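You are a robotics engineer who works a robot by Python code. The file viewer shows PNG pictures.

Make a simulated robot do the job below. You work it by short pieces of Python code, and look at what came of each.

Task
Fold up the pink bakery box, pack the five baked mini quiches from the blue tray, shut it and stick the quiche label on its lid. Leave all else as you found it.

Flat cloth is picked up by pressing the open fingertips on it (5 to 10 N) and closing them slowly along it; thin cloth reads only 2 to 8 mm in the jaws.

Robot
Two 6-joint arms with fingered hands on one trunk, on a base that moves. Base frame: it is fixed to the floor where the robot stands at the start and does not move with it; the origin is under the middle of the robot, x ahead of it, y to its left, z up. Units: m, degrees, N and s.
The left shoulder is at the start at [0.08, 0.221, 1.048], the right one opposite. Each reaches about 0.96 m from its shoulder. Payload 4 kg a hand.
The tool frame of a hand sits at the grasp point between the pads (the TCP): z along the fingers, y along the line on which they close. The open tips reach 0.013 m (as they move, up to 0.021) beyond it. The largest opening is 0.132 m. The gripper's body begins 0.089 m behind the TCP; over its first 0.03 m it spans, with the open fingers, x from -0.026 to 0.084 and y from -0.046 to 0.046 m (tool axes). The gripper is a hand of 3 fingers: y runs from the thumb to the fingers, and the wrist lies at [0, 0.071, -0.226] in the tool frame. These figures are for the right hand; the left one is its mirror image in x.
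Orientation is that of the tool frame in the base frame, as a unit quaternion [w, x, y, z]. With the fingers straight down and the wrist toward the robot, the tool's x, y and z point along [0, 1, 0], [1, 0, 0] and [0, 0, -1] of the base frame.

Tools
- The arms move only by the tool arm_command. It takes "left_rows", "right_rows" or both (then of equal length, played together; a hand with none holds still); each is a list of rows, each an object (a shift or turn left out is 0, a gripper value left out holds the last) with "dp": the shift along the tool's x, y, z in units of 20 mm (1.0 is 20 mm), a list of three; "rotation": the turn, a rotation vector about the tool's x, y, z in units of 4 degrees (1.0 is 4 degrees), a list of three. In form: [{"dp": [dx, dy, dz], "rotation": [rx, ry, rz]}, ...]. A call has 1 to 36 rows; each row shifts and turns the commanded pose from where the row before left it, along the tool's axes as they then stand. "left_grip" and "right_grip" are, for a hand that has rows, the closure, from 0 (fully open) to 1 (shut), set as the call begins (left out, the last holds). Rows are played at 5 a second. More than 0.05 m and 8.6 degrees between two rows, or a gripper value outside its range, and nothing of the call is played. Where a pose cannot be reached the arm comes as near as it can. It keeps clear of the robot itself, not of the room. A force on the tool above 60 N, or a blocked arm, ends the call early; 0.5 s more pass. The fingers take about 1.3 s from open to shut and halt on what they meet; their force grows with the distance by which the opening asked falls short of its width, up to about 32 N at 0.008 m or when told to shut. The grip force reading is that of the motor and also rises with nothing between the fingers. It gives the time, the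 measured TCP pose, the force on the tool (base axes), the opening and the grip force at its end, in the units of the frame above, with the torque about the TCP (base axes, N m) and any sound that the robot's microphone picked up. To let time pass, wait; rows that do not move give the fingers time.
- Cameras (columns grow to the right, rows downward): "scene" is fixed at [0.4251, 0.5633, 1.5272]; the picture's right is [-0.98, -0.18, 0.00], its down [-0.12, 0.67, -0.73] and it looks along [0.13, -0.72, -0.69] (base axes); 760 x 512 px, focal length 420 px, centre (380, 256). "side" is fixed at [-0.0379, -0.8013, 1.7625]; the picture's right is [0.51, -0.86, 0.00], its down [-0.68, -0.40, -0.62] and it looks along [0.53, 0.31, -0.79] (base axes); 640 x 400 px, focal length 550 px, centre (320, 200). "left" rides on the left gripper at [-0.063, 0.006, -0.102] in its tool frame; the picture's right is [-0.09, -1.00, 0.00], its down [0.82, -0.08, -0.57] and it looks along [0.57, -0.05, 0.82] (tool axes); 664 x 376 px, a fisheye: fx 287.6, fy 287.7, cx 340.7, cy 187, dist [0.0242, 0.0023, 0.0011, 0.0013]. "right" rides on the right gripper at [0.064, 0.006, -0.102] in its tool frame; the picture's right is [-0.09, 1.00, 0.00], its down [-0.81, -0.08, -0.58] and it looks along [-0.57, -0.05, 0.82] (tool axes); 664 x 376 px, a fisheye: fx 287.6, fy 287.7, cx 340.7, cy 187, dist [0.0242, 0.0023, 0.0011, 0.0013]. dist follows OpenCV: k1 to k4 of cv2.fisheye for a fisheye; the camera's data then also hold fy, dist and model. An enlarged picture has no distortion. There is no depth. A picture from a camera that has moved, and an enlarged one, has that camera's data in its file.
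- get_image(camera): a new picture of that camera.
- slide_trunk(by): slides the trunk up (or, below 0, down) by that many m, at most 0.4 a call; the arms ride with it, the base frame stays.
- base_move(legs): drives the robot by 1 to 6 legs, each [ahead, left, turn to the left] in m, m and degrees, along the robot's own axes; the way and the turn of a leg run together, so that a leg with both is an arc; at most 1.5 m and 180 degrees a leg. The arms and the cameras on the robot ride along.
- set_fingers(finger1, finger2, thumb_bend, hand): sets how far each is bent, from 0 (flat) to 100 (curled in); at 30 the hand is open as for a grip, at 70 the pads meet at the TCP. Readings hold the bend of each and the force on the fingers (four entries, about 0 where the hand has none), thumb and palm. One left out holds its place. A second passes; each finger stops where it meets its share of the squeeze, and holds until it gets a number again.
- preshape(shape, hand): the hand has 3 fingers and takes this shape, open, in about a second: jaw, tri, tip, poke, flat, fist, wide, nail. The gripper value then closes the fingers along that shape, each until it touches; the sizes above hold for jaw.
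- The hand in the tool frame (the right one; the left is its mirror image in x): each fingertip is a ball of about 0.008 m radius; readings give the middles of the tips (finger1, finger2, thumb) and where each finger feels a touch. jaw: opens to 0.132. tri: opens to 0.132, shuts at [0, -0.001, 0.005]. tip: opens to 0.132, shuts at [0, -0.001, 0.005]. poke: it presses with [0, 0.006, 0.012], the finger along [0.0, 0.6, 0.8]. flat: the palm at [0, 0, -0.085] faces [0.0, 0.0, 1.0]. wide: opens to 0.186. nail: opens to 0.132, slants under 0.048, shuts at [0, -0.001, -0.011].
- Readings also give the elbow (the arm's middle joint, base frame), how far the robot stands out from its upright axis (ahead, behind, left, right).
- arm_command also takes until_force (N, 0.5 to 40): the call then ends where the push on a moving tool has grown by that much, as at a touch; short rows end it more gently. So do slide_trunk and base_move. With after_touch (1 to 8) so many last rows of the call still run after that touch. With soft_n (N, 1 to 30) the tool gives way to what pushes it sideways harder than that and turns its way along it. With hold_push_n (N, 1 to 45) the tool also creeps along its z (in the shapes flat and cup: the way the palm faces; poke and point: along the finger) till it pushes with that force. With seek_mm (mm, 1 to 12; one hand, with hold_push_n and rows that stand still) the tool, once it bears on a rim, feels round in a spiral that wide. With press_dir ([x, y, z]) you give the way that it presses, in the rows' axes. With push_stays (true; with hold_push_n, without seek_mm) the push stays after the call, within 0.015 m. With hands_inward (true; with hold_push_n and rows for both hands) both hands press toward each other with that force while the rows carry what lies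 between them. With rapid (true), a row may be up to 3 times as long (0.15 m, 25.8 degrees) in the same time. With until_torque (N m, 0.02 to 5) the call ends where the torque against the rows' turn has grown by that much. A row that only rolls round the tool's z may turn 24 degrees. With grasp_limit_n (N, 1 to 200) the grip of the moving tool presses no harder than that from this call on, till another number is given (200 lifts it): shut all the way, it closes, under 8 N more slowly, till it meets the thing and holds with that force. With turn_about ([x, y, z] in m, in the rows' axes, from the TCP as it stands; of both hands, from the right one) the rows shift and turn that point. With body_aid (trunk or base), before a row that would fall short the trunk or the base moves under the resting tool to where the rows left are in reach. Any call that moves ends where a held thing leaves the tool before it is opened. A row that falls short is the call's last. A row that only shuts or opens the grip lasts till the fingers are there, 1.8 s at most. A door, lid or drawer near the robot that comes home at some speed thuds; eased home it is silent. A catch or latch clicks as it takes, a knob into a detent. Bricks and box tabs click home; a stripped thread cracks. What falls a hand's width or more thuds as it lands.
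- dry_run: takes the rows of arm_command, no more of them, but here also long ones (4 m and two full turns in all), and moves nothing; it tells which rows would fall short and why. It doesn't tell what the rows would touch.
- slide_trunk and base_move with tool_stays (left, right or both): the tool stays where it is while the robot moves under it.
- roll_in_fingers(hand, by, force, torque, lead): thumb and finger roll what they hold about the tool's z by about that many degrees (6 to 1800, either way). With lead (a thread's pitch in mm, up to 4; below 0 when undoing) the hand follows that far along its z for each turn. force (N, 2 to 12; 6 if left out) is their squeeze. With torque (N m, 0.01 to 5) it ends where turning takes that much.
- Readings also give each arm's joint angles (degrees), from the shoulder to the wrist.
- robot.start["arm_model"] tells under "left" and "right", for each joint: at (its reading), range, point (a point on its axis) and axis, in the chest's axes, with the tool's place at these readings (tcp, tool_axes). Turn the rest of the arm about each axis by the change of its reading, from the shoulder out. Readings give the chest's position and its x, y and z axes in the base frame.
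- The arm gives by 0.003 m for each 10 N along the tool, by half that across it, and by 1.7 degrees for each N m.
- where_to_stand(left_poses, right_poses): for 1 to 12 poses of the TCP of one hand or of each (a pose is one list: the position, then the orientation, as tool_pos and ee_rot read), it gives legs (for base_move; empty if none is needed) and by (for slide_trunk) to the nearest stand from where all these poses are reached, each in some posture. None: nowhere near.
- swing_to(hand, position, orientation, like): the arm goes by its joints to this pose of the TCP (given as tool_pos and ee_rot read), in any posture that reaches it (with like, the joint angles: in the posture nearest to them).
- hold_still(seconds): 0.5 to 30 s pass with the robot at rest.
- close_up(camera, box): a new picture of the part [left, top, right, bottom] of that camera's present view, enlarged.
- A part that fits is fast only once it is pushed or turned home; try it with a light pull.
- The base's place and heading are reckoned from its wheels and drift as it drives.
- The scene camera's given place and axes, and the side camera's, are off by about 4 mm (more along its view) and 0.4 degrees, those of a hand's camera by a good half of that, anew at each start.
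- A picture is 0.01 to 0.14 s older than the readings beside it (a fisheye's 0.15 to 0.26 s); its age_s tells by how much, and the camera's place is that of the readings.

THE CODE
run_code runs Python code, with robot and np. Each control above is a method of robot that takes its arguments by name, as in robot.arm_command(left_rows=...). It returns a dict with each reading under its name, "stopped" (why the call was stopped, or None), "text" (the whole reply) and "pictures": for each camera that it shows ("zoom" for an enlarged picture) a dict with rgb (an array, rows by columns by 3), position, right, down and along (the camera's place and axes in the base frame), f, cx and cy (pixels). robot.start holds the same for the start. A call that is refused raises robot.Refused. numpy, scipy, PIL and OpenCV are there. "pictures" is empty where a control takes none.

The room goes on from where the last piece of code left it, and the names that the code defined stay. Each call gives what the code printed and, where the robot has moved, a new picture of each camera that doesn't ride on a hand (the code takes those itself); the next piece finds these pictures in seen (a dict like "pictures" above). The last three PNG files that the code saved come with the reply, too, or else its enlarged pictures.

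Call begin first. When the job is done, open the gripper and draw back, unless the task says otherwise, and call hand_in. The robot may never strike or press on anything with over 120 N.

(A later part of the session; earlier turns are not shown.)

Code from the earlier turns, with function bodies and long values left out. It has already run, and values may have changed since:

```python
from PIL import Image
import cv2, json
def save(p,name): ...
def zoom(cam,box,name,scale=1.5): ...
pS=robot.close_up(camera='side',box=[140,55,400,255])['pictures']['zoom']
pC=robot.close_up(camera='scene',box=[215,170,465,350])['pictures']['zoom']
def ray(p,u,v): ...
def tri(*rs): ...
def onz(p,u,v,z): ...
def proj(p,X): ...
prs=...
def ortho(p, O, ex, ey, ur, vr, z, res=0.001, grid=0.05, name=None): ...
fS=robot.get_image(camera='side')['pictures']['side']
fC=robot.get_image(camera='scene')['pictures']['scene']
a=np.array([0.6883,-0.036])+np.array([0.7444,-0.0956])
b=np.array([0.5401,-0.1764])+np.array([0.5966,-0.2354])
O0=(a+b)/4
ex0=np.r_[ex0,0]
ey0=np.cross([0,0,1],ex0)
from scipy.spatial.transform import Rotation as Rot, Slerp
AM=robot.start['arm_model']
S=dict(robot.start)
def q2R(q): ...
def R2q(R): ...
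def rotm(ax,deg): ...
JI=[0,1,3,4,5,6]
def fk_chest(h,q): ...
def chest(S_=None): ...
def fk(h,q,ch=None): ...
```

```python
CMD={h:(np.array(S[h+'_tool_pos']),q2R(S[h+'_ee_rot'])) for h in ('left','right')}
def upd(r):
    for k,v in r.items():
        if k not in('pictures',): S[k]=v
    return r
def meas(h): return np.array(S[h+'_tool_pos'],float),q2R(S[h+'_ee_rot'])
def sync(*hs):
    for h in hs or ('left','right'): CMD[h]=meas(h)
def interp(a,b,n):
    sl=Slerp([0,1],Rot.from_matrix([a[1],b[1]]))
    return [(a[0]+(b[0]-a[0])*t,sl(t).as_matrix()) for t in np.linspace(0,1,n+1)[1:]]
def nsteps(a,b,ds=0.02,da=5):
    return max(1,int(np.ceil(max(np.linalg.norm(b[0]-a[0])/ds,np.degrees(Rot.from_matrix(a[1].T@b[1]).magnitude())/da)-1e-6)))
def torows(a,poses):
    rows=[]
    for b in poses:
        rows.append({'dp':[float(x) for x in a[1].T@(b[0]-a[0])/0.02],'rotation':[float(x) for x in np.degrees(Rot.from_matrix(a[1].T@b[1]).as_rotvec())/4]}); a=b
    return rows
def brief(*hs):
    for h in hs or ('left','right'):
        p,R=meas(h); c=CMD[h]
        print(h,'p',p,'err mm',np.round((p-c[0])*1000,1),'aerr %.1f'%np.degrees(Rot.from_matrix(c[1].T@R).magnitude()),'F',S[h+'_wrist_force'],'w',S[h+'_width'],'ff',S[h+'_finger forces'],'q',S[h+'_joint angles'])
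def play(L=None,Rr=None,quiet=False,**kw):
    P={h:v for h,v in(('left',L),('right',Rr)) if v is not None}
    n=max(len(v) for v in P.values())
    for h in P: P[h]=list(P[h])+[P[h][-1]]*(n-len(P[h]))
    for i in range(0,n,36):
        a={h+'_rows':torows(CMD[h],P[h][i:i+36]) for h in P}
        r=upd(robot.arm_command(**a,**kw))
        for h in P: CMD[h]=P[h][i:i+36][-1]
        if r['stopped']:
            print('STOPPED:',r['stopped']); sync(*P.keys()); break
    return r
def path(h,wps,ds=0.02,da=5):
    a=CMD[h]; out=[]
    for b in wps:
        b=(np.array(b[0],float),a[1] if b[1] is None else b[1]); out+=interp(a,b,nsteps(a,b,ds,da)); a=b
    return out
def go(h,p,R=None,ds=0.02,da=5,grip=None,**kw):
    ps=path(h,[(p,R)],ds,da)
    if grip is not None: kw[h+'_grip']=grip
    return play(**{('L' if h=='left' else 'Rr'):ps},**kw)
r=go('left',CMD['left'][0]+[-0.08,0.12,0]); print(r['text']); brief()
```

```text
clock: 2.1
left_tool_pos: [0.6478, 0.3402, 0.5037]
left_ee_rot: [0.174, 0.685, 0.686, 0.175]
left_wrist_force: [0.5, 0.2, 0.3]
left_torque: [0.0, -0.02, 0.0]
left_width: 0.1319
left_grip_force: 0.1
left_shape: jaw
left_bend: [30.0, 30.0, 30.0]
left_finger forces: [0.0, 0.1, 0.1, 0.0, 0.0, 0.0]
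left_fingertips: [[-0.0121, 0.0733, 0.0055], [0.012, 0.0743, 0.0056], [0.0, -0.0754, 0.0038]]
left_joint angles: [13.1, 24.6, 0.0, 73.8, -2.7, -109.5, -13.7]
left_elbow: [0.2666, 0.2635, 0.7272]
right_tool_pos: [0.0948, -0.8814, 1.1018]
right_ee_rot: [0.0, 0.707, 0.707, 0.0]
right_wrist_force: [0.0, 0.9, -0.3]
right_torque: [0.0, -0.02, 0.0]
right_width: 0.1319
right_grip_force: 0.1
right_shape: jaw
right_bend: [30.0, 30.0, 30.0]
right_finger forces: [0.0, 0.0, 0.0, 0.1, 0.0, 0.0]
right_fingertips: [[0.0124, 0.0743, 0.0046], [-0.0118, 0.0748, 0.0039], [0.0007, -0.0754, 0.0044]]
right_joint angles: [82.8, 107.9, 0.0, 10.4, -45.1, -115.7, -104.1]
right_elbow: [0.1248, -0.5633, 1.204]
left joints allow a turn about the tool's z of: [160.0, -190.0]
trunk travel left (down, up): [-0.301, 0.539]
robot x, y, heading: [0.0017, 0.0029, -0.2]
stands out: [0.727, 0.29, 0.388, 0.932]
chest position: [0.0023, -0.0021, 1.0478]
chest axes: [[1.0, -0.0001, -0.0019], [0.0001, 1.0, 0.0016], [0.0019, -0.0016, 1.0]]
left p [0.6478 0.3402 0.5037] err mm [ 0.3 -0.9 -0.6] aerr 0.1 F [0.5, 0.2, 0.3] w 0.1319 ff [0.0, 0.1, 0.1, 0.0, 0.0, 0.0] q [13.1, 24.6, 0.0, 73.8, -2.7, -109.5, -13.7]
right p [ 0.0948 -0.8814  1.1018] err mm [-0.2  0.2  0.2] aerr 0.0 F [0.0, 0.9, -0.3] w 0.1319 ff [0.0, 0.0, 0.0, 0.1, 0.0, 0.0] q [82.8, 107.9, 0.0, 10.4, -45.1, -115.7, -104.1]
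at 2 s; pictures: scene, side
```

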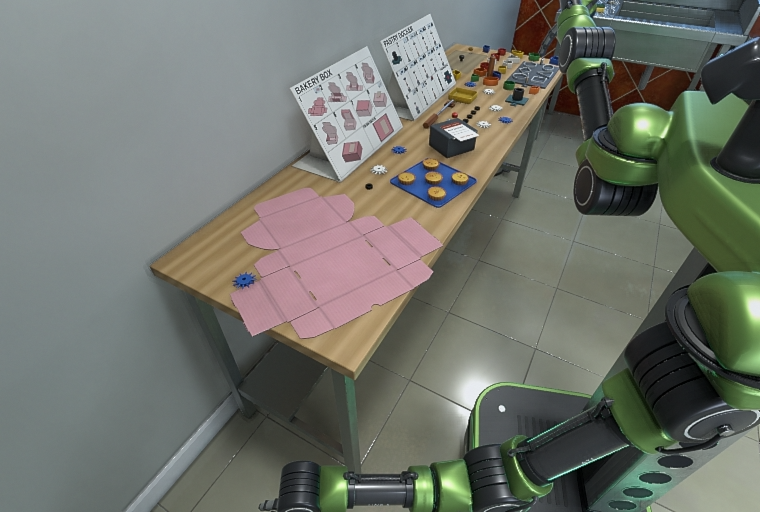

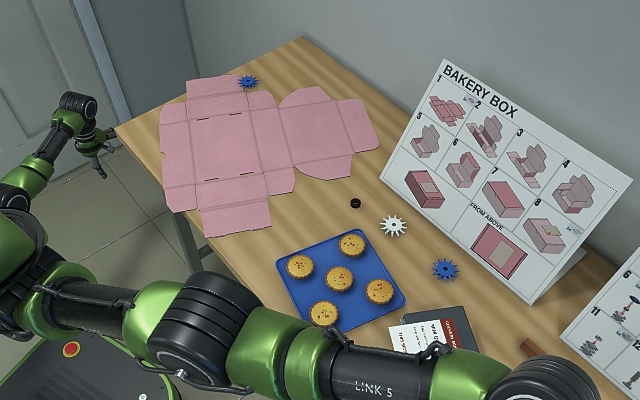

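```python
LIM=np.array([AM['left']['range'][i] for i in JI])
def _prep(h):
    m=AM[h]; Rt=np.array(m['tool_axes']).T; U,_,Vt=np.linalg.svd(Rt)
    ax=[np.array(m['axis'][i])/np.linalg.norm(m['axis'][i]) for i in JI]
    Ks=[np.array([[0,-a[2],a[1]],[a[2],0,-a[0]],[-a[1],a[0],0]]) for a in ax]
    return dict(ax=ax,K=Ks,K2=[k@k for k in Ks],p=[np.array(m['point'][i]) for i in JI],at=np.array([m['at'][i] for i in JI]),tcp=np.array(m['tcp']),Rt=U@Vt)
KM={h:_prep(h) for h in('left','right')}
def fkj(h,q6):
    m=KM[h]; R=np.eye(3); t=np.zeros(3); P=[];A=[]
    d=np.radians(q6-m['at'])
    for i in range(6):
        p=m['p'][i]; P.append(R@p+t); A.append(R@m['ax'][i])
        Ri=np.eye(3)+np.sin(d[i])*m['K'][i]+(1-np.cos(d[i]))*m['K2'][i]
        t=R@(p-Ri@p)+t; R=R@Ri
    e=R@m['tcp']+t; P=np.array(P);A=np.array(A)
    return e,R@m['Rt'],P,np.vstack([np.cross(A,e-P).T,A.T])
def ik1(h,p,R,q0,ch=None,it=40):
    c,C=ch or chest(); pc=C.T@(p-c); Rc=C.T@R; q=np.array(q0,float)
    for k in range(it):
        e,Rf,P,J=fkj(h,q); er=np.r_[pc-e,0.3*Rot.from_matrix(Rc@Rf.T).as_rotvec()]
        if np.linalg.norm(er)<2e-4: break
        J=J.copy();J[3:]*=0.3
        dq=np.degrees(J.T@np.linalg.solve(J@J.T+1e-4*np.eye(6),er)); mx=np.abs(dq).max()
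        q+=dq*min(1,25/mx); q[2]=max(q[2],-10)
    return q,np.linalg.norm(er),c+P@C.T
def margin(q): return float(np.min(np.minimum(q-LIM[:,0],LIM[:,1]-q)))
def ikall(h,p,R,ch=None):
    out=[]
    for w in([0,-70,0],[0,70,0],[90,-70,90],[-90,-70,-90],[90,-70,-90],[-90,-70,90]):
        q,e,P=ik1(h,np.array(p,float),R,[0,20,70]+w,ch)
        if e<1e-3:
            for qq in(q,np.r_[q[:3],q[3]+180,-q[4],q[5]+180]):
                qq=(qq+180)%360-180
                if not any(np.abs(qq-o[0]).max()<2 for o in out): out.append((qq,margin(qq),P))
            break
    return sorted(out,key=lambda o:-o[1])
def q6(h): return np.array(S[h+'_joint angles'])[JI]
def q7(q): return [float(x) for x in [q[0],q[1],0,*q[2:]]]
def Rzy(z,y):
    z=np.array(z,float);z/=np.linalg.norm(z);y=np.array(y,float);y-=z*(y@z);y/=np.linalg.norm(y);return np.stack([np.cross(y,z),y,z],1)
def Rdown(yaw): return Rzy([0,0,-1],[np.cos(np.radians(yaw)),np.sin(np.radians(yaw)),0])
for H in(1.25,1.35,1.45,1.55):
    ch=(np.array([0,0,H]),np.eye(3))
    for x in(0.45,0.55,0.65):
        s=''
        for yaw in(-180,-135,-90,-45,0,45,90,135):
            o=ikall('right',[x,-0.1,0.83],Rdown(yaw),ch); s+=' %5.0f'%(o[0][1] if o else -99)
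        print(H,x,s, 'elbow z',o[0][2][2][2].round(2) if o else None)
```

```text
1.25 0.45      9    17     2   -23   -44   -41   -18     7 elbow z 0.88
1.25 0.55      6    21     5   -19   -37   -32   -10    13 elbow z 0.9
1.25 0.65      4    25    11   -11   -24   -19    -1    22 elbow z 0.95
1.35 0.45     13    24    15   -11   -30   -27    -6    20 elbow z 0.97
1.35 0.55      9    27    17    -8   -23   -19     1    26 elbow z 0.99
1.35 0.65      7    31    23     3    -3    -2    11    34 elbow z 1.03
1.45 0.45     18    31    27     2   -14   -12     6    33 elbow z 1.07
1.45 0.55     13    34    29     6    -5    -2    14    39 elbow z 1.09
1.45 0.65     10    40    38   -99   -99   -99    14    48 elbow z 1.14
1.55 0.45     26    40    41    17     6     7    21    47 elbow z 1.18
1.55 0.55     20    46    45   -99   -99   -99    30    52 elbow z 1.2
1.55 0.65     23   -99   -99   -99   -99   -99   -99   -99 elbow z None
at 2 s; pictures: none, as the robot has not moved
```

```python
r=upd(robot.slide_trunk(by=0.2)); sync(); print(r['stopped']); brief()
def swing(h,p,R,like=None):
    if like is None:
        o=ikall(h,p,R); cur=q6(h)
        o=[x for x in o if x[1]>2]
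        if not o: raise RuntimeError('no IK')
        o.sort(key=lambda x:np.abs(x[0]-cur).sum()); like=o[0][0]
    r=upd(robot.swing_to(hand=h,position=[float(x) for x in p],orientation=R2q(R),like=q7(like)))
    CMD[h]=(np.array(p,float),R)
    if r['stopped']: print('STOPPED',r['stopped']); sync(h)
    return r
Rt=Rzy([0.7,0,-0.7],[0,-1,0])
for o in ikall('right',[0.50,-0.45,1.10],Rt): print(o[0],o[1])
```

```text
None
left p [0.6473 0.3403 0.7035] err mm [0. 0. 0.] aerr 0.0 F [-0.7, 0.4, -0.3] w 0.1319 ff [0.0, 0.1, 0.0, 0.0, 0.0, 0.1] q [13.1, 24.6, 0.0, 73.8, -2.7, -109.4, -13.7]
right p [ 0.0949 -0.8826  1.3002] err mm [0. 0. 0.] aerr 0.0 F [0.6, -0.5, 0.1] w 0.1319 ff [0.0, 0.1, 0.0, 0.0, 0.0, 0.1] q [82.8, 108.6, 0.0, 8.8, -44.8, -115.0, -103.4]
[  49.0076   33.0569  125.4654   84.6913 -123.4844   97.0662] -8.484350779296562
[ 49.0076  33.0569 125.4654 -95.3087 123.4844 -82.9338] -8.484350779296562
at 5 s; pictures: scene, side
```

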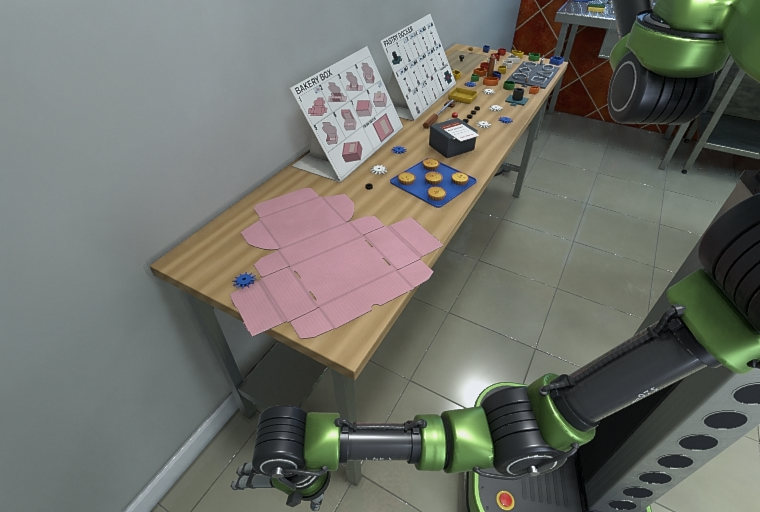

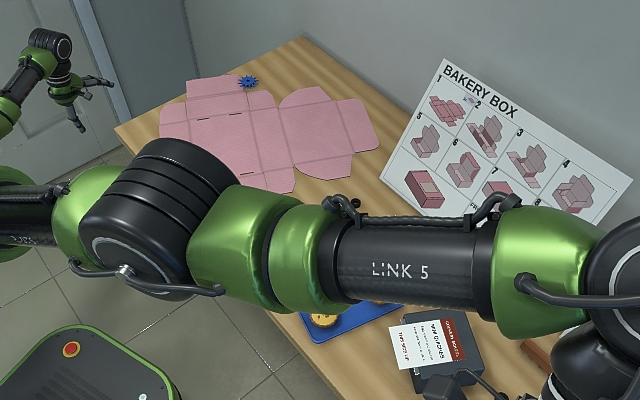

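```python
qq=np.array([20,15,100,-45,-60,-100.])
p,R,pts=fk('right',q7(qq)); print(p,R.T)
for t in np.linspace(0,1,6):
    print(fk('right',q7(q6('right')*(1-t)+qq*t))[0])
r=swing('right',p,R,qq); brief('right')
r=upd(robot.slide_trunk(by=0.2)); sync(); print(r['stopped']); brief()
```

```text
[ 0.6479 -0.5088  0.8634] [[-0.7977 -0.211  -0.565 ]
 [ 0.0036  0.9351 -0.3543]
 [ 0.6031 -0.2847 -0.7451]]
[ 0.0924 -0.8807  1.3025]
[ 0.2478 -0.934   1.1878]
[ 0.41   -0.9113  1.0747]
[ 0.5455 -0.818   0.9758]
[ 0.6288 -0.6743  0.9024]
[ 0.6479 -0.5088  0.8634]
right p [ 0.6481 -0.5082  0.8633] err mm [ 0.2  0.6 -0.1] aerr 0.2 F [1.0, -0.1, -0.1] w 0.1319 ff [0.1, 0.0, 0.0, 0.0, 0.0, 0.0] q [20.1, 14.8, 0.0, 100.7, -44.7, -60.3, -100.2]
None
left p [0.6473 0.3408 0.9032] err mm [0. 0. 0.] aerr 0.0 F [-0.4, 0.6, -0.4] w 0.1319 ff [0.0, 0.0, 0.0, 0.0, 0.1, 0.0] q [13.0, 24.3, 0.0, 74.7, -2.8, -110.0, -13.7]
right p [ 0.6485 -0.5085  1.0622] err mm [0. 0. 0.] aerr 0.0 F [0.0, 0.6, 0.1] w 0.1319 ff [0.0, 0.0, 0.0, 0.0, 0.1, 0.2] q [20.2, 14.8, 0.0, 100.9, -44.7, -60.4, -100.4]
at 13 s; pictures: scene, side
```

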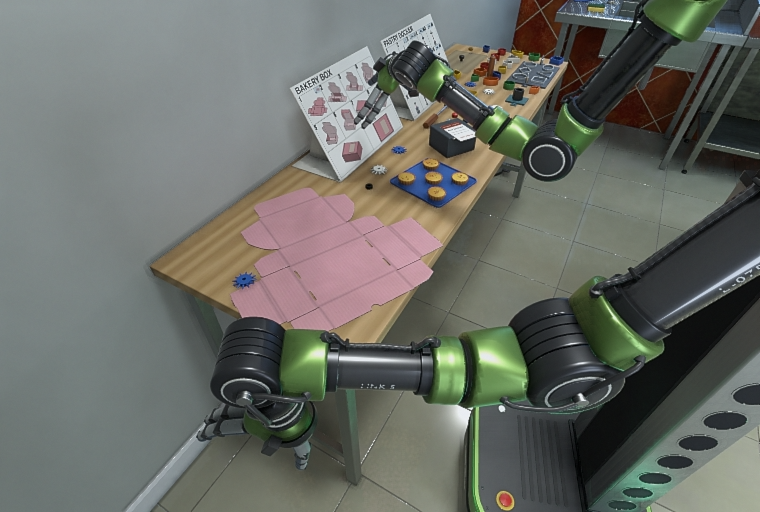

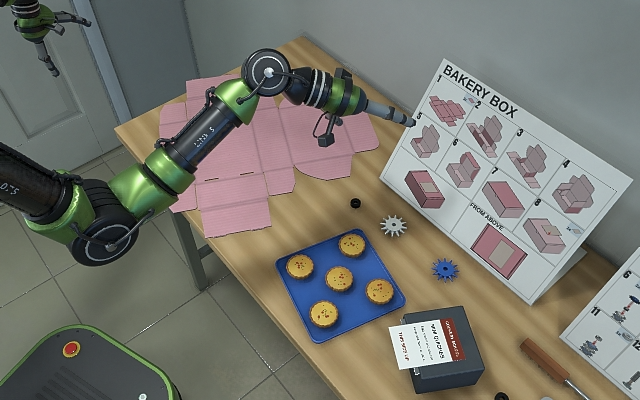

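```python
al=np.array(fC['along']); rt=np.array(fC['right']); dn=np.array(fC['down'])
pv=np.array(fC['position'])+0.55*al-0.22*rt
zt=-rt; xt=-al; Rv=np.stack([xt,np.cross(zt,xt),zt],1)
print(pv,Rv.T)
for o in ikall('left',pv,Rv): print(o[0],o[1],o[2][2],o[2][4])
def chk(h,poses,q0=None,ch=None,pr=True):
    q=q6(h) if q0 is None else q0; worst=999; out=[]
    for p,R in poses:
        q,e,P=ik1(h,p,R,q,ch); m=margin(q) if e<2e-3 else -99
        worst=min(worst,m); out.append((q.copy(),m,P))
    if pr: print(h,'worst margin %.1f'%worst,'end q',np.round(q),'min elbow z %.3f'%min(o[2][2][2] for o in out),'min wrist z %.3f'%min(o[2][4][2] for o in out), 'min|q5| %.0f'%min(abs(o[0][4]) for o in out))
    return worst,out
chk('left',path('left',[(CMD['left'][0]+[0,0,0.08],None),(pv,Rv)]));
```

```text
[0.7128 0.2081 1.1504] [[-0.1295  0.7169  0.6851]
 [ 0.1217 -0.6742  0.7285]
 [ 0.9841  0.1777 -0.    ]]
[-13.5873  10.5204 105.5274 -47.6989 -74.6356  -2.1888] 40.364362886494106 [0.1845 0.1963 1.0859] [0.4994 0.1204 1.2019]
[-13.5873  10.5204 105.5274 132.3011  74.6356 177.8112] -5.811187018010685 [0.1845 0.1963 1.0859] [0.4994 0.1204 1.2019]
left worst margin -7.1 end q [-14.  11. 106. -48. -75.  -2.] min elbow z 1.086 min wrist z 1.155 min|q5| 75
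at 13 s; pictures: none, as the robot has not moved
```

```python
ps=path('left',[(CMD['left'][0]+[0.02,0,0.06],Rzy([0.8,0,-0.6],[0.6,0,0.8])),(pv,Rv)])
w,_=chk('left',ps)
def crop(cam,X,rad,size=420):
    f={'scene':fC,'side':fS}[cam]; uv=proj(f,X)[0]; d=(np.array(X)-f['position'])@f['along']; rp=rad*f['f']/d
    H,W=f['rgb'].shape[:2]
    box=[max(0,uv[0]-rp*W/H),max(0,uv[1]-rp),min(W,uv[0]+rp*W/H),min(H,uv[1]+rp)]
    return robot.close_up(camera=cam,box=[int(round(b)) for b in box])['pictures']['zoom']
def handshot(h,cam='scene',rad=0.13):
    p,R=meas(h); z=crop(cam,p-0.06*R[:,2],rad)
    return ortho3(z,p,R[:,1],-R[:,2],(-0.12,0.12),(-0.04,0.2),0.0005,0.02)
def ortho3(p,O,ex,ey,ur,vr,res,grid):
    us=np.arange(ur[0],ur[1],res); vs=np.arange(vr[1],vr[0],-res); U,V=np.meshgrid(us,vs)
    P=np.array(O)+U[...,None]*np.array(ex)+V[...,None]*np.array(ey)
    uv=proj(p,P.reshape(-1,3)).reshape(U.shape+(2,)).astype(np.float32)
    im=np.ascontiguousarray(cv2.remap(p['rgb'],uv[...,0],uv[...,1],cv2.INTER_CUBIC))
    if grid:
        ov=im.copy()
        for g in np.arange(np.ceil(ur[0]/grid)*grid,ur[1],grid):
            x=int(round((g-ur[0])/res)); cv2.line(ov,(x,0),(x,im.shape[0]),(0,255,255),1); cv2.putText(im,'%d'%round(g*1000),(x+2,12),0,0.35,(255,255,0),1)
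        for g in np.arange(np.ceil(vr[0]/grid)*grid,vr[1],grid):
            y=int(round((vr[1]-g)/res)); cv2.line(ov,(0,y),(im.shape[1],y),(0,255,255),1); cv2.putText(im,'%d'%round(g*1000),(2,y-2),0,0.35,(255,255,0),1)
        im=cv2.addWeighted(im,0.8,ov,0.2,0)
    return im
def tile(ims,n,name):
    h=max(i.shape[0] for i in ims); w=max(i.shape[1] for i in ims); rows=(len(ims)+n-1)//n
    T=np.zeros((rows*h,n*w,3),np.uint8)
    for k,i in enumerate(ims): T[k//n*h:k//n*h+i.shape[0],k%n*w:k%n*w+i.shape[1]]=i
    Image.fromarray(T).save(name)
def grip(h,g,n=2,**kw):
    return play(**{('L' if h=='left' else 'Rr'):[CMD[h]]*n,h+'_grip':g},**kw)
def shape(h,s): return upd(robot.preshape(shape=s,hand=h))
if w>1:
    play(L=ps); brief('left'); ims=[]
    for s,g in(('jaw',None),('jaw',0.5),('jaw',1),('nail',0.7),('nail',1),('poke',None),('flat',None),('wide',None),('fist',None)):
        shape('left',s)
        if g is not None: grip('left',g,n=7)
        print(s,g,S['left_width'],S['left_bend'],S['left_fingertips']); ims.append(handshot('left'))
    tile(ims,3,'a.png')
```

```text
left worst margin 7.6 end q [-14.  11. 106. -48. -75.  -2.] min elbow z 1.083 min wrist z 1.142 min|q5| 75
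left p [0.7127 0.2084 1.1506] err mm [-0.1  0.3  0.2] aerr 0.3 F [-0.1, -0.5, 0.3] w 0.1319 ff [0.0, 0.0, 0.0, 0.0, 0.0, 0.0] q [-13.5, 10.3, 0.0, 106.1, -47.7, -74.5, -2.3]
jaw None 0.1319 [30.0, 30.0, 30.0] [[-0.0121, 0.0733, 0.0055], [0.012, 0.0743, 0.0056], [0.0, -0.0754, 0.0038]]
jaw 0.5 0.0657 [50.0, 50.0, 50.0] [[-0.0133, 0.0406, 0.0045], [0.0116, 0.041, 0.0052], [-0.0004, -0.0422, 0.004]]
jaw 1 0.0 [73.0, 73.0, 73.0] [[-0.0119, 0.0, 0.003], [0.0119, 0.0007, 0.0031], [0.0001, 0.0018, 0.0001]]
nail 0.7 0.0398 [62.0, 62.0, 48.0] [[-0.0122, 0.028, -0.0115], [0.0126, 0.0284, -0.0108], [0.0004, -0.0288, -0.0119]]
nail 1 0.0 [78.0, 78.0, 62.0] [[-0.012, 0.001, -0.0116], [0.0125, 0.0012, -0.012], [-0.0005, -0.0016, -0.0147]]
poke None 0.0 [75.0, 75.0, 71.0] [[-0.0128, 0.0139, -0.0217], [0.0116, 0.0133, -0.0206], [-0.0002, 0.0271, -0.0125]]
flat None 0.1261 [63.0, 63.0, 0.0] [[-0.0117, 0.012, 0.0137], [0.0116, 0.0116, 0.0138], [-0.0002, 0.0213, 0.0021]]
wide None 0.1858 [7.0, 6.0, 19.0] [[-0.0117, 0.0983, -0.0088], [0.0122, 0.098, -0.0081], [0.0, -0.0974, -0.0085]]
fist None 0.0 [100.0, 100.0, 70.0] [[-0.0111, -0.0341, -0.0747], [0.0122, -0.0344, -0.0763], [-0.0004, 0.0013, 0.0068]]
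at 46 s; pictures: scene, side, a.png
```

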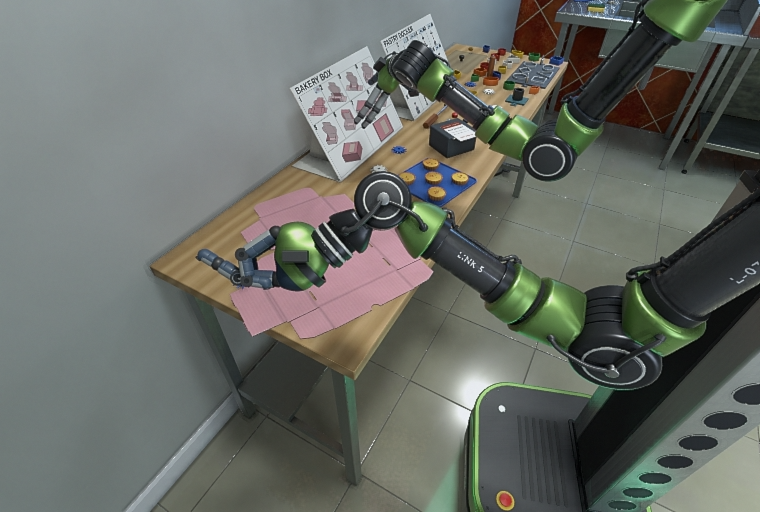

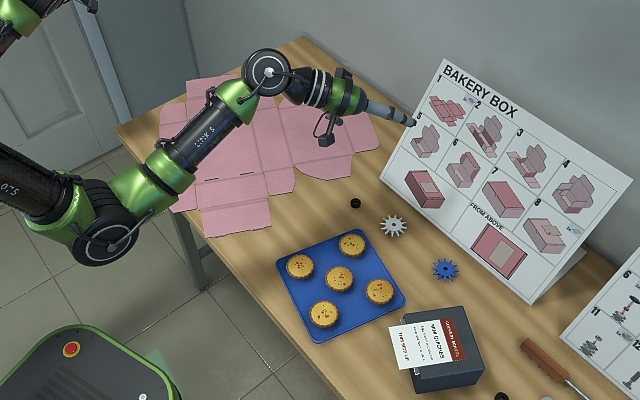

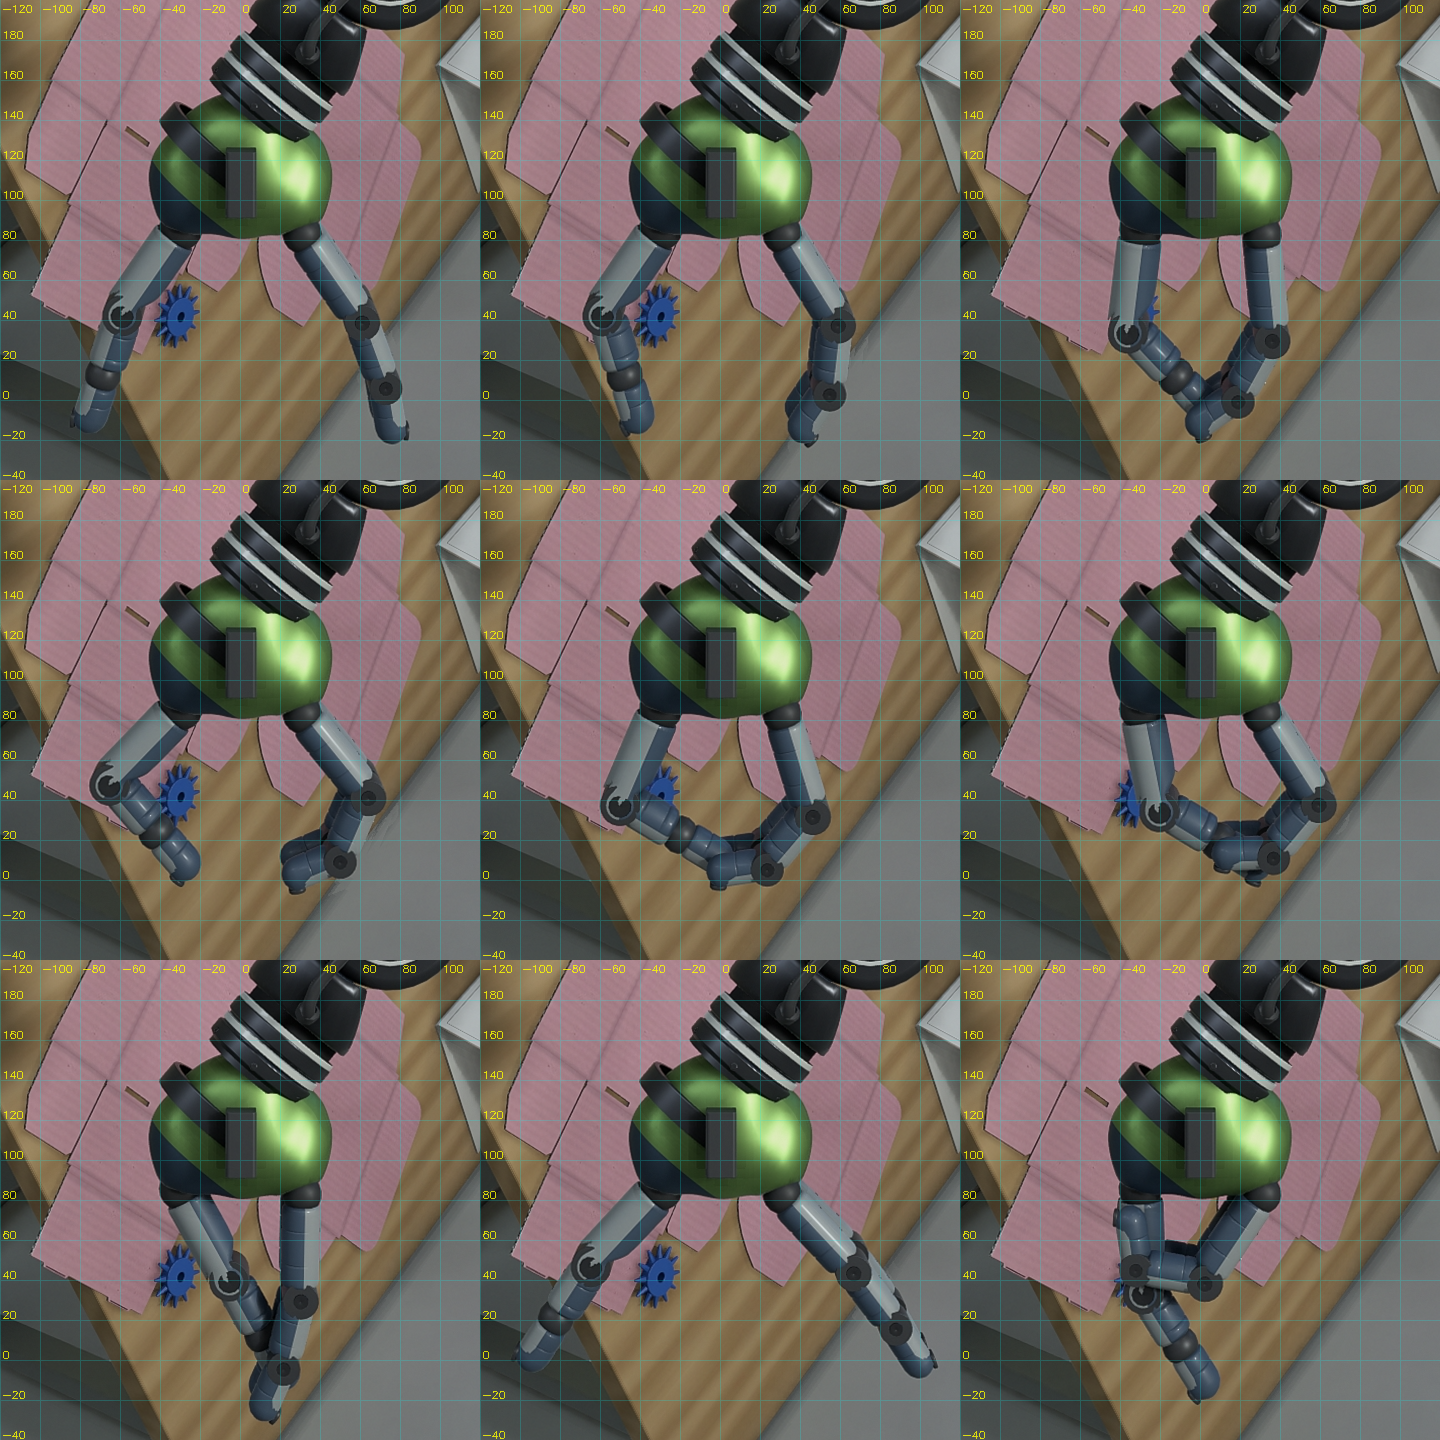

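```python
ims=[]
def rec(tag):
    print(tag,S['left_width'],S['left_bend'],S['left_fingertips'],S['left_finger forces']); ims.append(handshot('left'))
for s in('poke','flat','tip'):
    shape('left','jaw'); upd(robot.hold_still(seconds=0.6)); shape('left',s); upd(robot.hold_still(seconds=1))
    if s=='tip': grip('left',0.96,n=7)
    rec(s)
shape('left','jaw'); grip('left',0.9,n=7); rec('jaw.9')
shape('left','jaw')
def fing(h,f1=None,f2=None,t=None):
    a={k:v for k,v in(('finger1',f1),('finger2',f2),('thumb_bend',t)) if v is not None}
    return upd(robot.set_fingers(hand=h,**a))
fing('left',0,0,0); rec('0,0,0')
fing('left',50,50,100); upd(robot.hold_still(seconds=1)); rec('50,50,100')
shape('left','jaw'); fing('left',100,50,30); upd(robot.hold_still(seconds=1)); rec('100,50,30')
shape('left','jaw'); shape('left','nail'); rec('nail open')
grip('left',0.5,n=7); rec('nail .5')
shape('left','jaw')
tile(ims,3,'a.png')
```

```text
poke 0.0 [79.0, 79.0, 75.0] [[-0.0123, 0.0072, -0.0264], [0.0123, 0.008, -0.0267], [-0.0001, 0.0282, -0.0146]] [0.1, 0.0, 0.0, 0.1, 0.0, 0.0]
flat 0.0 [54.0, 54.0, 0.0] [[-0.0121, 0.0268, 0.0167], [0.0116, 0.0267, 0.0159], [-0.0002, 0.024, 0.0006]] [0.0, 0.1, 0.1, 0.0, 0.0, 0.0]
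tip 0.0042 [68.0, 68.0, 69.0] [[-0.0121, 0.0112, 0.0063], [0.0126, 0.0112, 0.0066], [-0.0002, -0.0117, 0.0036]] [0.0, 0.0, 0.1, 0.0, 0.1, 0.1]
jaw.9 0.014 [66.0, 66.0, 66.0] [[-0.0121, 0.0153, 0.005], [0.0122, 0.014, 0.005], [0.0005, -0.0153, 0.0038]] [0.1, 0.0, 0.0, 0.1, 0.0, 0.0]
0,0,0 0.1933 [0.0, 0.0, 1.0] [[-0.012, 0.1034, -0.0134], [0.0121, 0.1033, -0.0134], [0.0003, -0.1042, -0.0146]] [0.1, 0.1, 0.1, 0.0, 0.0, 0.1]
50,50,100 0.0446 [25.0, 50.0, 100.0] [[-0.0116, 0.0754, 0.0061], [0.0122, 0.0413, 0.0055], [0.0007, 0.027, -0.0253]] [0.0, 0.0, 0.0, 0.0, 0.0, 0.0]
100,50,30 0.0487 [94.0, 50.0, 30.0] [[-0.0117, -0.0234, -0.0316], [0.0128, 0.0407, 0.0044], [0.0001, -0.0748, 0.0038]] [0.0, 0.0, 0.0, 0.0, 0.0, 0.0]
nail open 0.1312 [30.0, 30.0, 31.0] [[-0.0123, 0.0745, 0.0051], [0.0126, 0.0736, 0.0053], [0.0001, -0.0748, 0.0038]] [0.0, 0.0, 0.0, 0.0, 0.1, 0.0]
nail .5 0.0658 [51.0, 51.0, 48.0] [[-0.0114, 0.0404, 0.0016], [0.0122, 0.0409, 0.0013], [0.0001, -0.0414, -0.0007]] [0.1, 0.1, 0.0, 0.1, 0.0, 0.0]
at 78 s; pictures: scene, side, a.png
```

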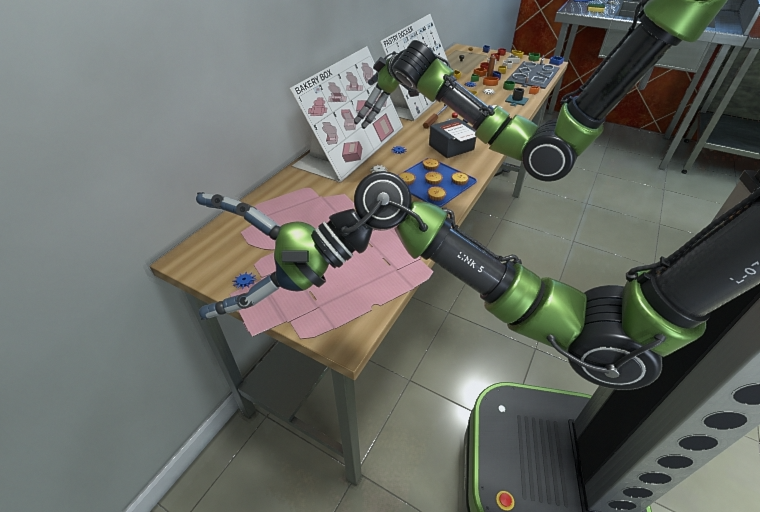

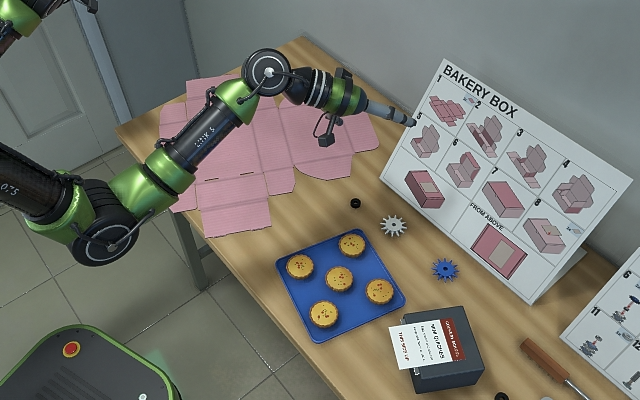

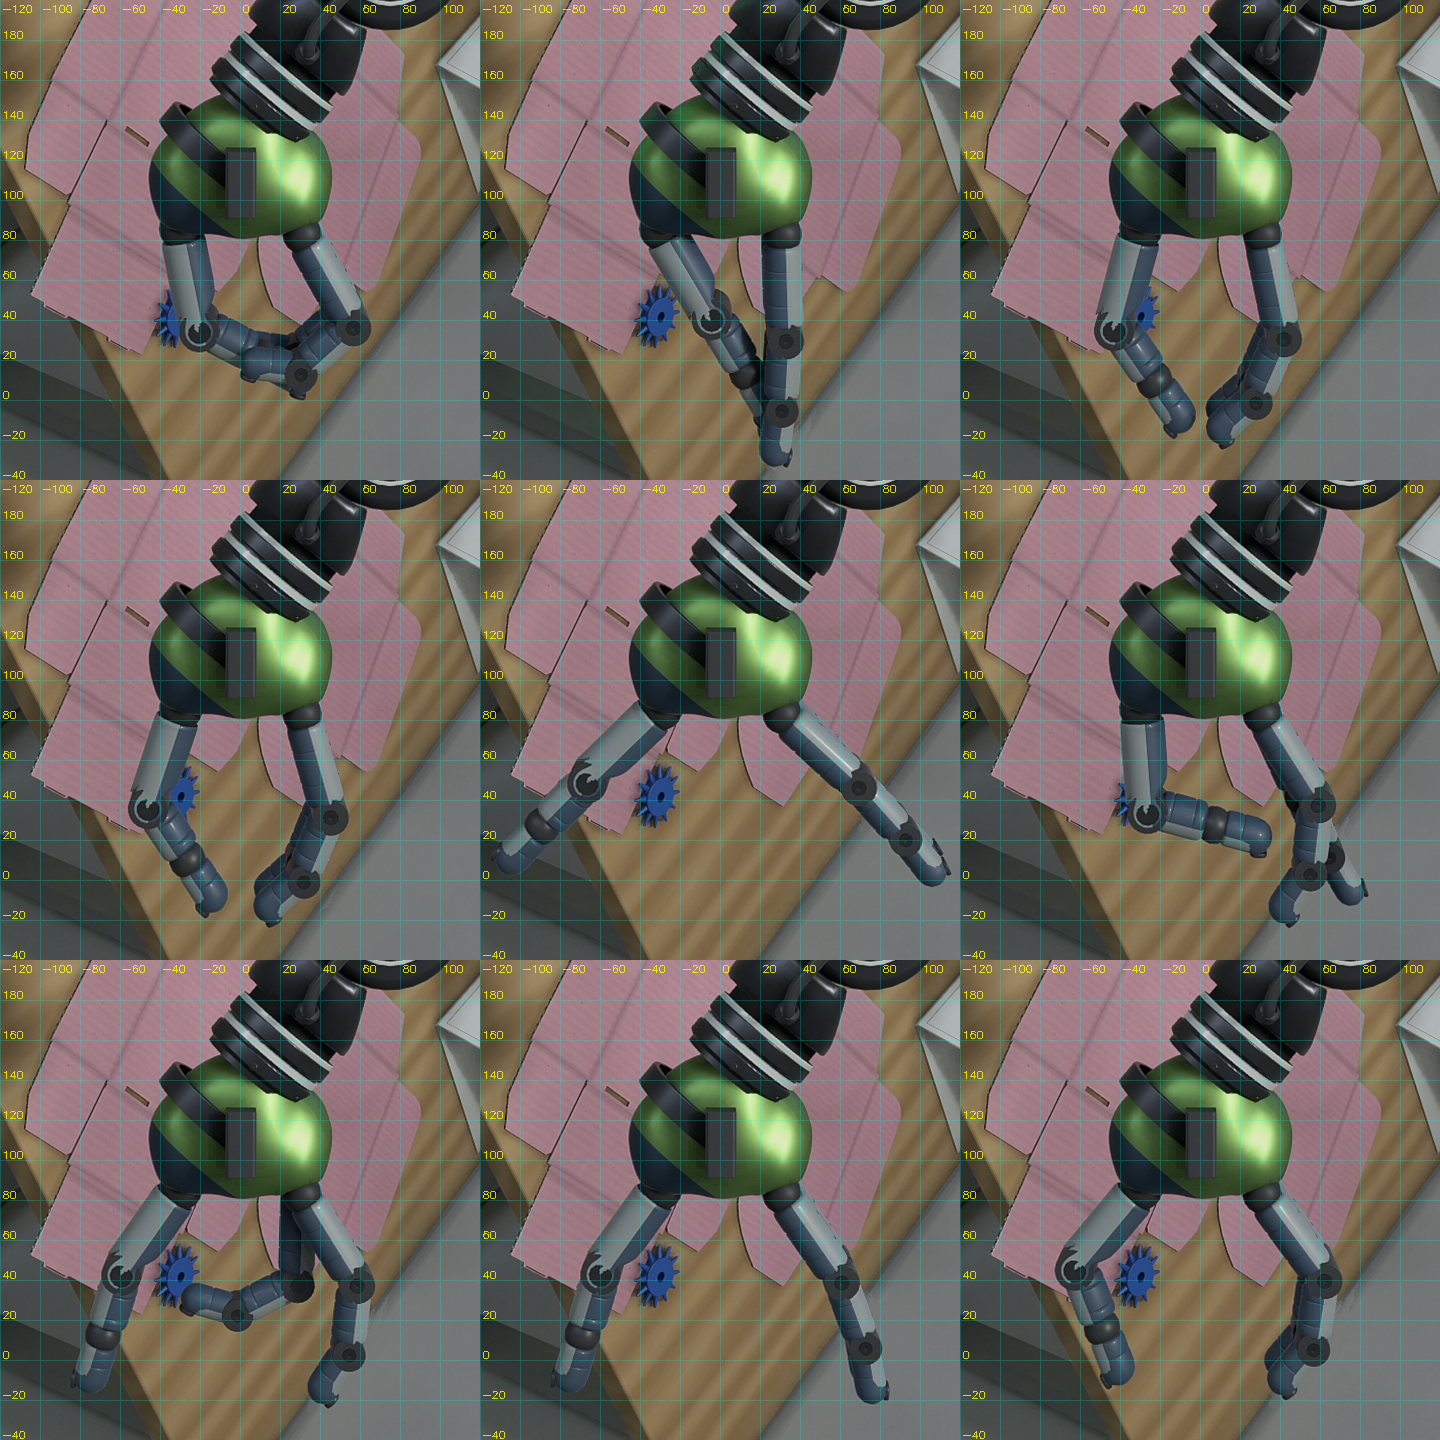

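```python
TA=np.radians(-19.33)
TO=np.array([0.552,0.145,0.0]); EB=np.array([np.cos(TA),np.sin(TA),0]); EA=np.array([np.sin(TA),-np.cos(TA),0]); EZ=np.array([0,0,1.])
TM=np.stack([EA,EB,EZ],1)
def T(a,b,z): return TO+TM@np.array([a,b,z],float)
def toT(p): return TM.T@(np.array(p)-TO)
def RT(z,y): return TM@Rzy(z,y)
pL=np.array([0.55,0.25,1.05]); RL=Rzy([0.5,0,-0.87],[0,1,0])
pR=np.array([0.55,-0.25,1.05]); RR=Rzy([0.5,0,-0.87],[0,-1,0])
for h,p,R in(('left',pL,RL),('right',pR,RR)):
    for o in ikall(h,p,R): print(h,o[0],o[1])
    chk(h,path(h,[(p,R)]))
print(CMD['right'][1].T)
```

```text
left [  15.5442    5.093   120.8289   47.8076 -103.3812   84.6811] 11.618812850032725
left [  15.5442    5.093   120.8289 -132.1924  103.3812  -95.3189] 11.618812850032725
left worst margin 3.4 end q [  16.    5.  121.   48. -103.   85.] min elbow z 1.076 min wrist z 1.208 min|q5| 78
right [  15.7308    5.0694  120.707    48.0001 -103.3624   84.5474] 11.637559424206245
right [  15.7308    5.0694  120.707  -131.9999  103.3624  -95.4526] 11.637559424206245
right worst margin -103.5 end q [  16.    5.  121.   48. -103. -275.] min elbow z 1.070 min wrist z 1.173 min|q5| 31
[[-0.7981 -0.209  -0.5651]
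 [ 0.0038  0.9362 -0.3515]
 [ 0.6025 -0.2827 -0.7464]]
at 78 s; pictures: none, as the robot has not moved
```

```python
RR=Rzy([0.5,0,-0.87],[0,1,0]); RL=Rzy([0.5,0,-0.87],[0,-1,0])
pL=np.array([0.55,0.33,1.05]); pR=np.array([0.55,-0.33,1.05])
a=path('left',[(pL,RL)]); b=path('right',[(pR,RR)])
w1,_=chk('left',a); w2,_=chk('right',b)
if min(w1,w2)>2:
    play(L=a,Rr=b); brief()
    r=upd(robot.base_move(legs=[[0,0,-19.1]])); sync(); print(r['stopped'],S['robot x, y, heading'],S['chest position'],S['chest axes']); brief()
```

```text
left worst margin 23.2 end q [  6.   3. 123. -37. -92. -98.] min elbow z 1.074 min wrist z 1.206 min|q5| 76
right worst margin 23.3 end q [  6.   3. 123. -37. -92. -98.] min elbow z 1.075 min wrist z 1.210 min|q5| 63
left p [0.5493 0.3301 1.05  ] err mm [-0.7  0.1  0. ] aerr 0.3 F [0.1, -0.2, 1.2] w 0.1315 ff [0.0, 0.0, 0.0, 0.0, 0.1, 0.0] q [6.3, 3.2, 0.0, 123.1, -36.5, -91.7, -98.2]
right p [ 0.5491 -0.3313  1.0512] err mm [-0.9 -1.3  1.2] aerr 0.0 F [-0.4, 0.4, 0.0] w 0.1319 ff [0.1, 0.0, 0.0, 0.1, 0.0, 0.0] q [6.3, 3.2, 0.0, 123.4, -36.7, -91.8, -98.2]
None [0.0008, -0.0031, -19.5] [0.0031, -0.0009, 1.4466] [[0.9428, -0.3334, -0.0019], [0.3334, 0.9428, 0.0], [0.0018, -0.0007, 1.0]]
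left p [0.6284 0.1277 1.0504] err mm [0. 0. 0.] aerr 0.0 F [-0.9, -0.4, -0.1] w 0.1314 ff [0.0, 0.1, 0.0, 0.0, 0.1, 0.0] q [6.2, 3.2, 0.0, 123.2, -36.6, -91.7, -98.2]
right p [ 0.4069 -0.4949  1.0511] err mm [0. 0. 0.] aerr 0.0 F [0.0, -0.6, 0.3] w 0.1319 ff [0.0, 0.0, 0.0, 0.0, 0.1, 0.1] q [6.3, 3.2, 0.0, 123.4, -36.7, -91.8, -98.2]
at 85 s; pictures: scene, side
```

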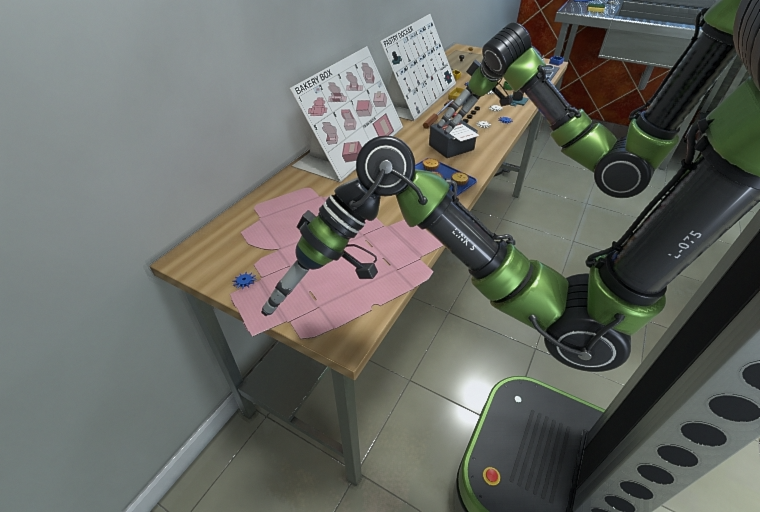

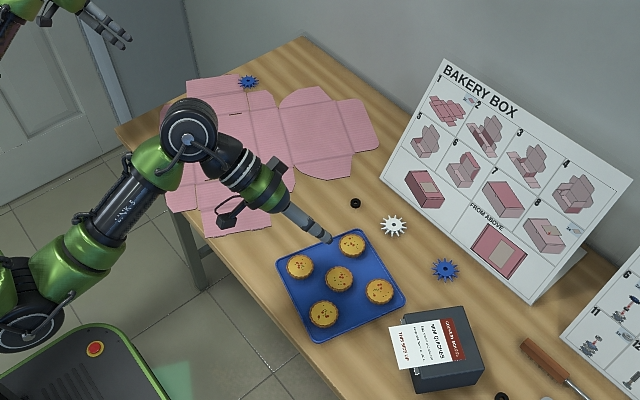

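```python
def img(c): return robot.get_image(camera=c)['pictures'][c]
def cgo(h,p,R=None,minm=2,**kw):
    ps=path(h,[(p,R)],kw.get('ds',0.02),kw.get('da',5)); w,_=chk(h,ps,pr=False)
    if w<minm:
        chk(h,ps); raise RuntimeError('margin')
    return go(h,p,R,**kw)
Rg=Rzy([0.2*EB[0],0.2*EB[1],-1],-ex0)
pg=np.array([O0[0],O0[1],0.93])
cgo('left',T(-0.10,0.10,1.02),RT([0.25,0.4,-0.87],[1,0,0]))
cgo('right',pg,Rg); brief()
upd(robot.hold_still(seconds=0.5))
pr=img('right'); pl=img('left'); print({k:v for k,v in pr.items() if k!='rgb'})
tile([pr['rgb'],pl['rgb']],2,'a.png')
ortho(pr,O0,ex0,ey0,(-0.3,0.3),(-0.2,0.3),0.801,res=0.0005,grid=0.05,name='b.png');
```

```text
right worst margin -99.0 end q [-33.  64.   5. -24. -96. -23.] min elbow z 1.076 min wrist z 1.160 min|q5| 94
Traceback (most recent call last):
  File "code16", line 10, in <module>
    cgo('right',pg,Rg); brief()
    ~~~^^^^^^^^^^^^^^^
  File "code16", line 5, in cgo
    chk(h,ps); raise RuntimeError('margin')
               ^^^^^^^^^^^^^^^^^^^^^^^^^^^^
RuntimeError: margin
at 86 s; pictures: scene, side
```

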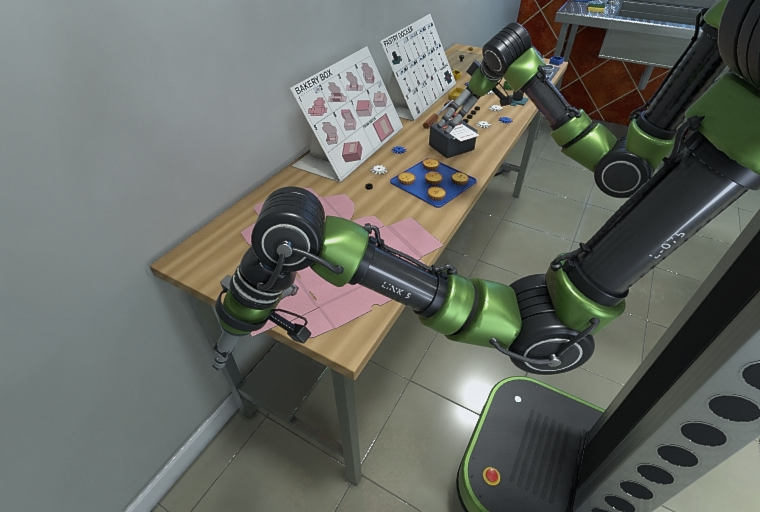

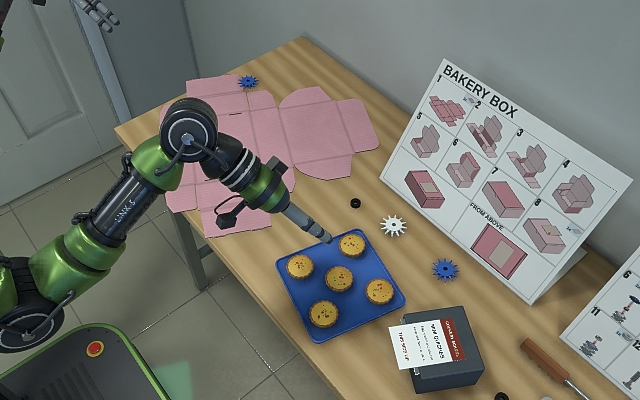

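```python
Rg=Rzy([0,0,-1],ex0); pg=np.array([O0[0],O0[1],0.90])
Rg2=RT([0,0,-1],[1,0,0])
chk('left',path('left',[(pg,Rg),(pg-[0,0,0.09],Rg),(T(0.285,0.06,0.81),Rg2)]))
cgo('left',pg+[0,0,0.02],Rg); brief()
upd(robot.hold_still(seconds=0.5))
pr=img('right'); pl=img('left'); print({k:v for k,v in pl.items() if k!='rgb'})
tile([pr['rgb'],pl['rgb']],2,'a.png')
ortho(pl,O0,ex0,ey0,(-0.3,0.3),(-0.2,0.3),0.801,res=0.0005,grid=0.05,name='b.png');
```

```text
left worst margin 12.6 end q [ -30.   24.   58.  -35. -102.  -62.] min elbow z 1.088 min wrist z 1.036 min|q5| 73
left p [ 0.6416 -0.1351  0.9184] err mm [-0.8  0.8 -1.6] aerr 0.3 F [-0.1, 0.1, -0.2] w 0.1314 ff [0.1, 0.0, 0.0, 0.1, 0.1, 0.0] q [-20.3, 31.0, 0.0, 65.6, -39.9, -90.6, -99.3]
right p [ 0.4074 -0.4944  1.0516] err mm [0.5 0.5 0.5] aerr 0.0 F [0.2, 0.7, 0.8] w 0.1319 ff [0.1, 0.0, 0.0, 0.0, 0.0, 0.0] q [6.3, 3.1, 0.0, 123.5, -36.7, -91.9, -98.2]
{'position': array([ 0.5933, -0.0932,  1.0214]), 'right': array([0.6582, 0.7529, 0.006 ]), 'down': array([ 0.6134, -0.5408,  0.5755]), 'along': array([ 0.4364, -0.3752, -0.8178]), 'f': 287.6, 'cx': 340.7, 'cy': 187.0, 'fy': 287.7, 'dist': array([0.0242, 0.0023, 0.0011, 0.0013]), 'model': 'fisheye', 'age_s': 0.188}
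at 91 s; pictures: scene, side, a.png, b.png
```

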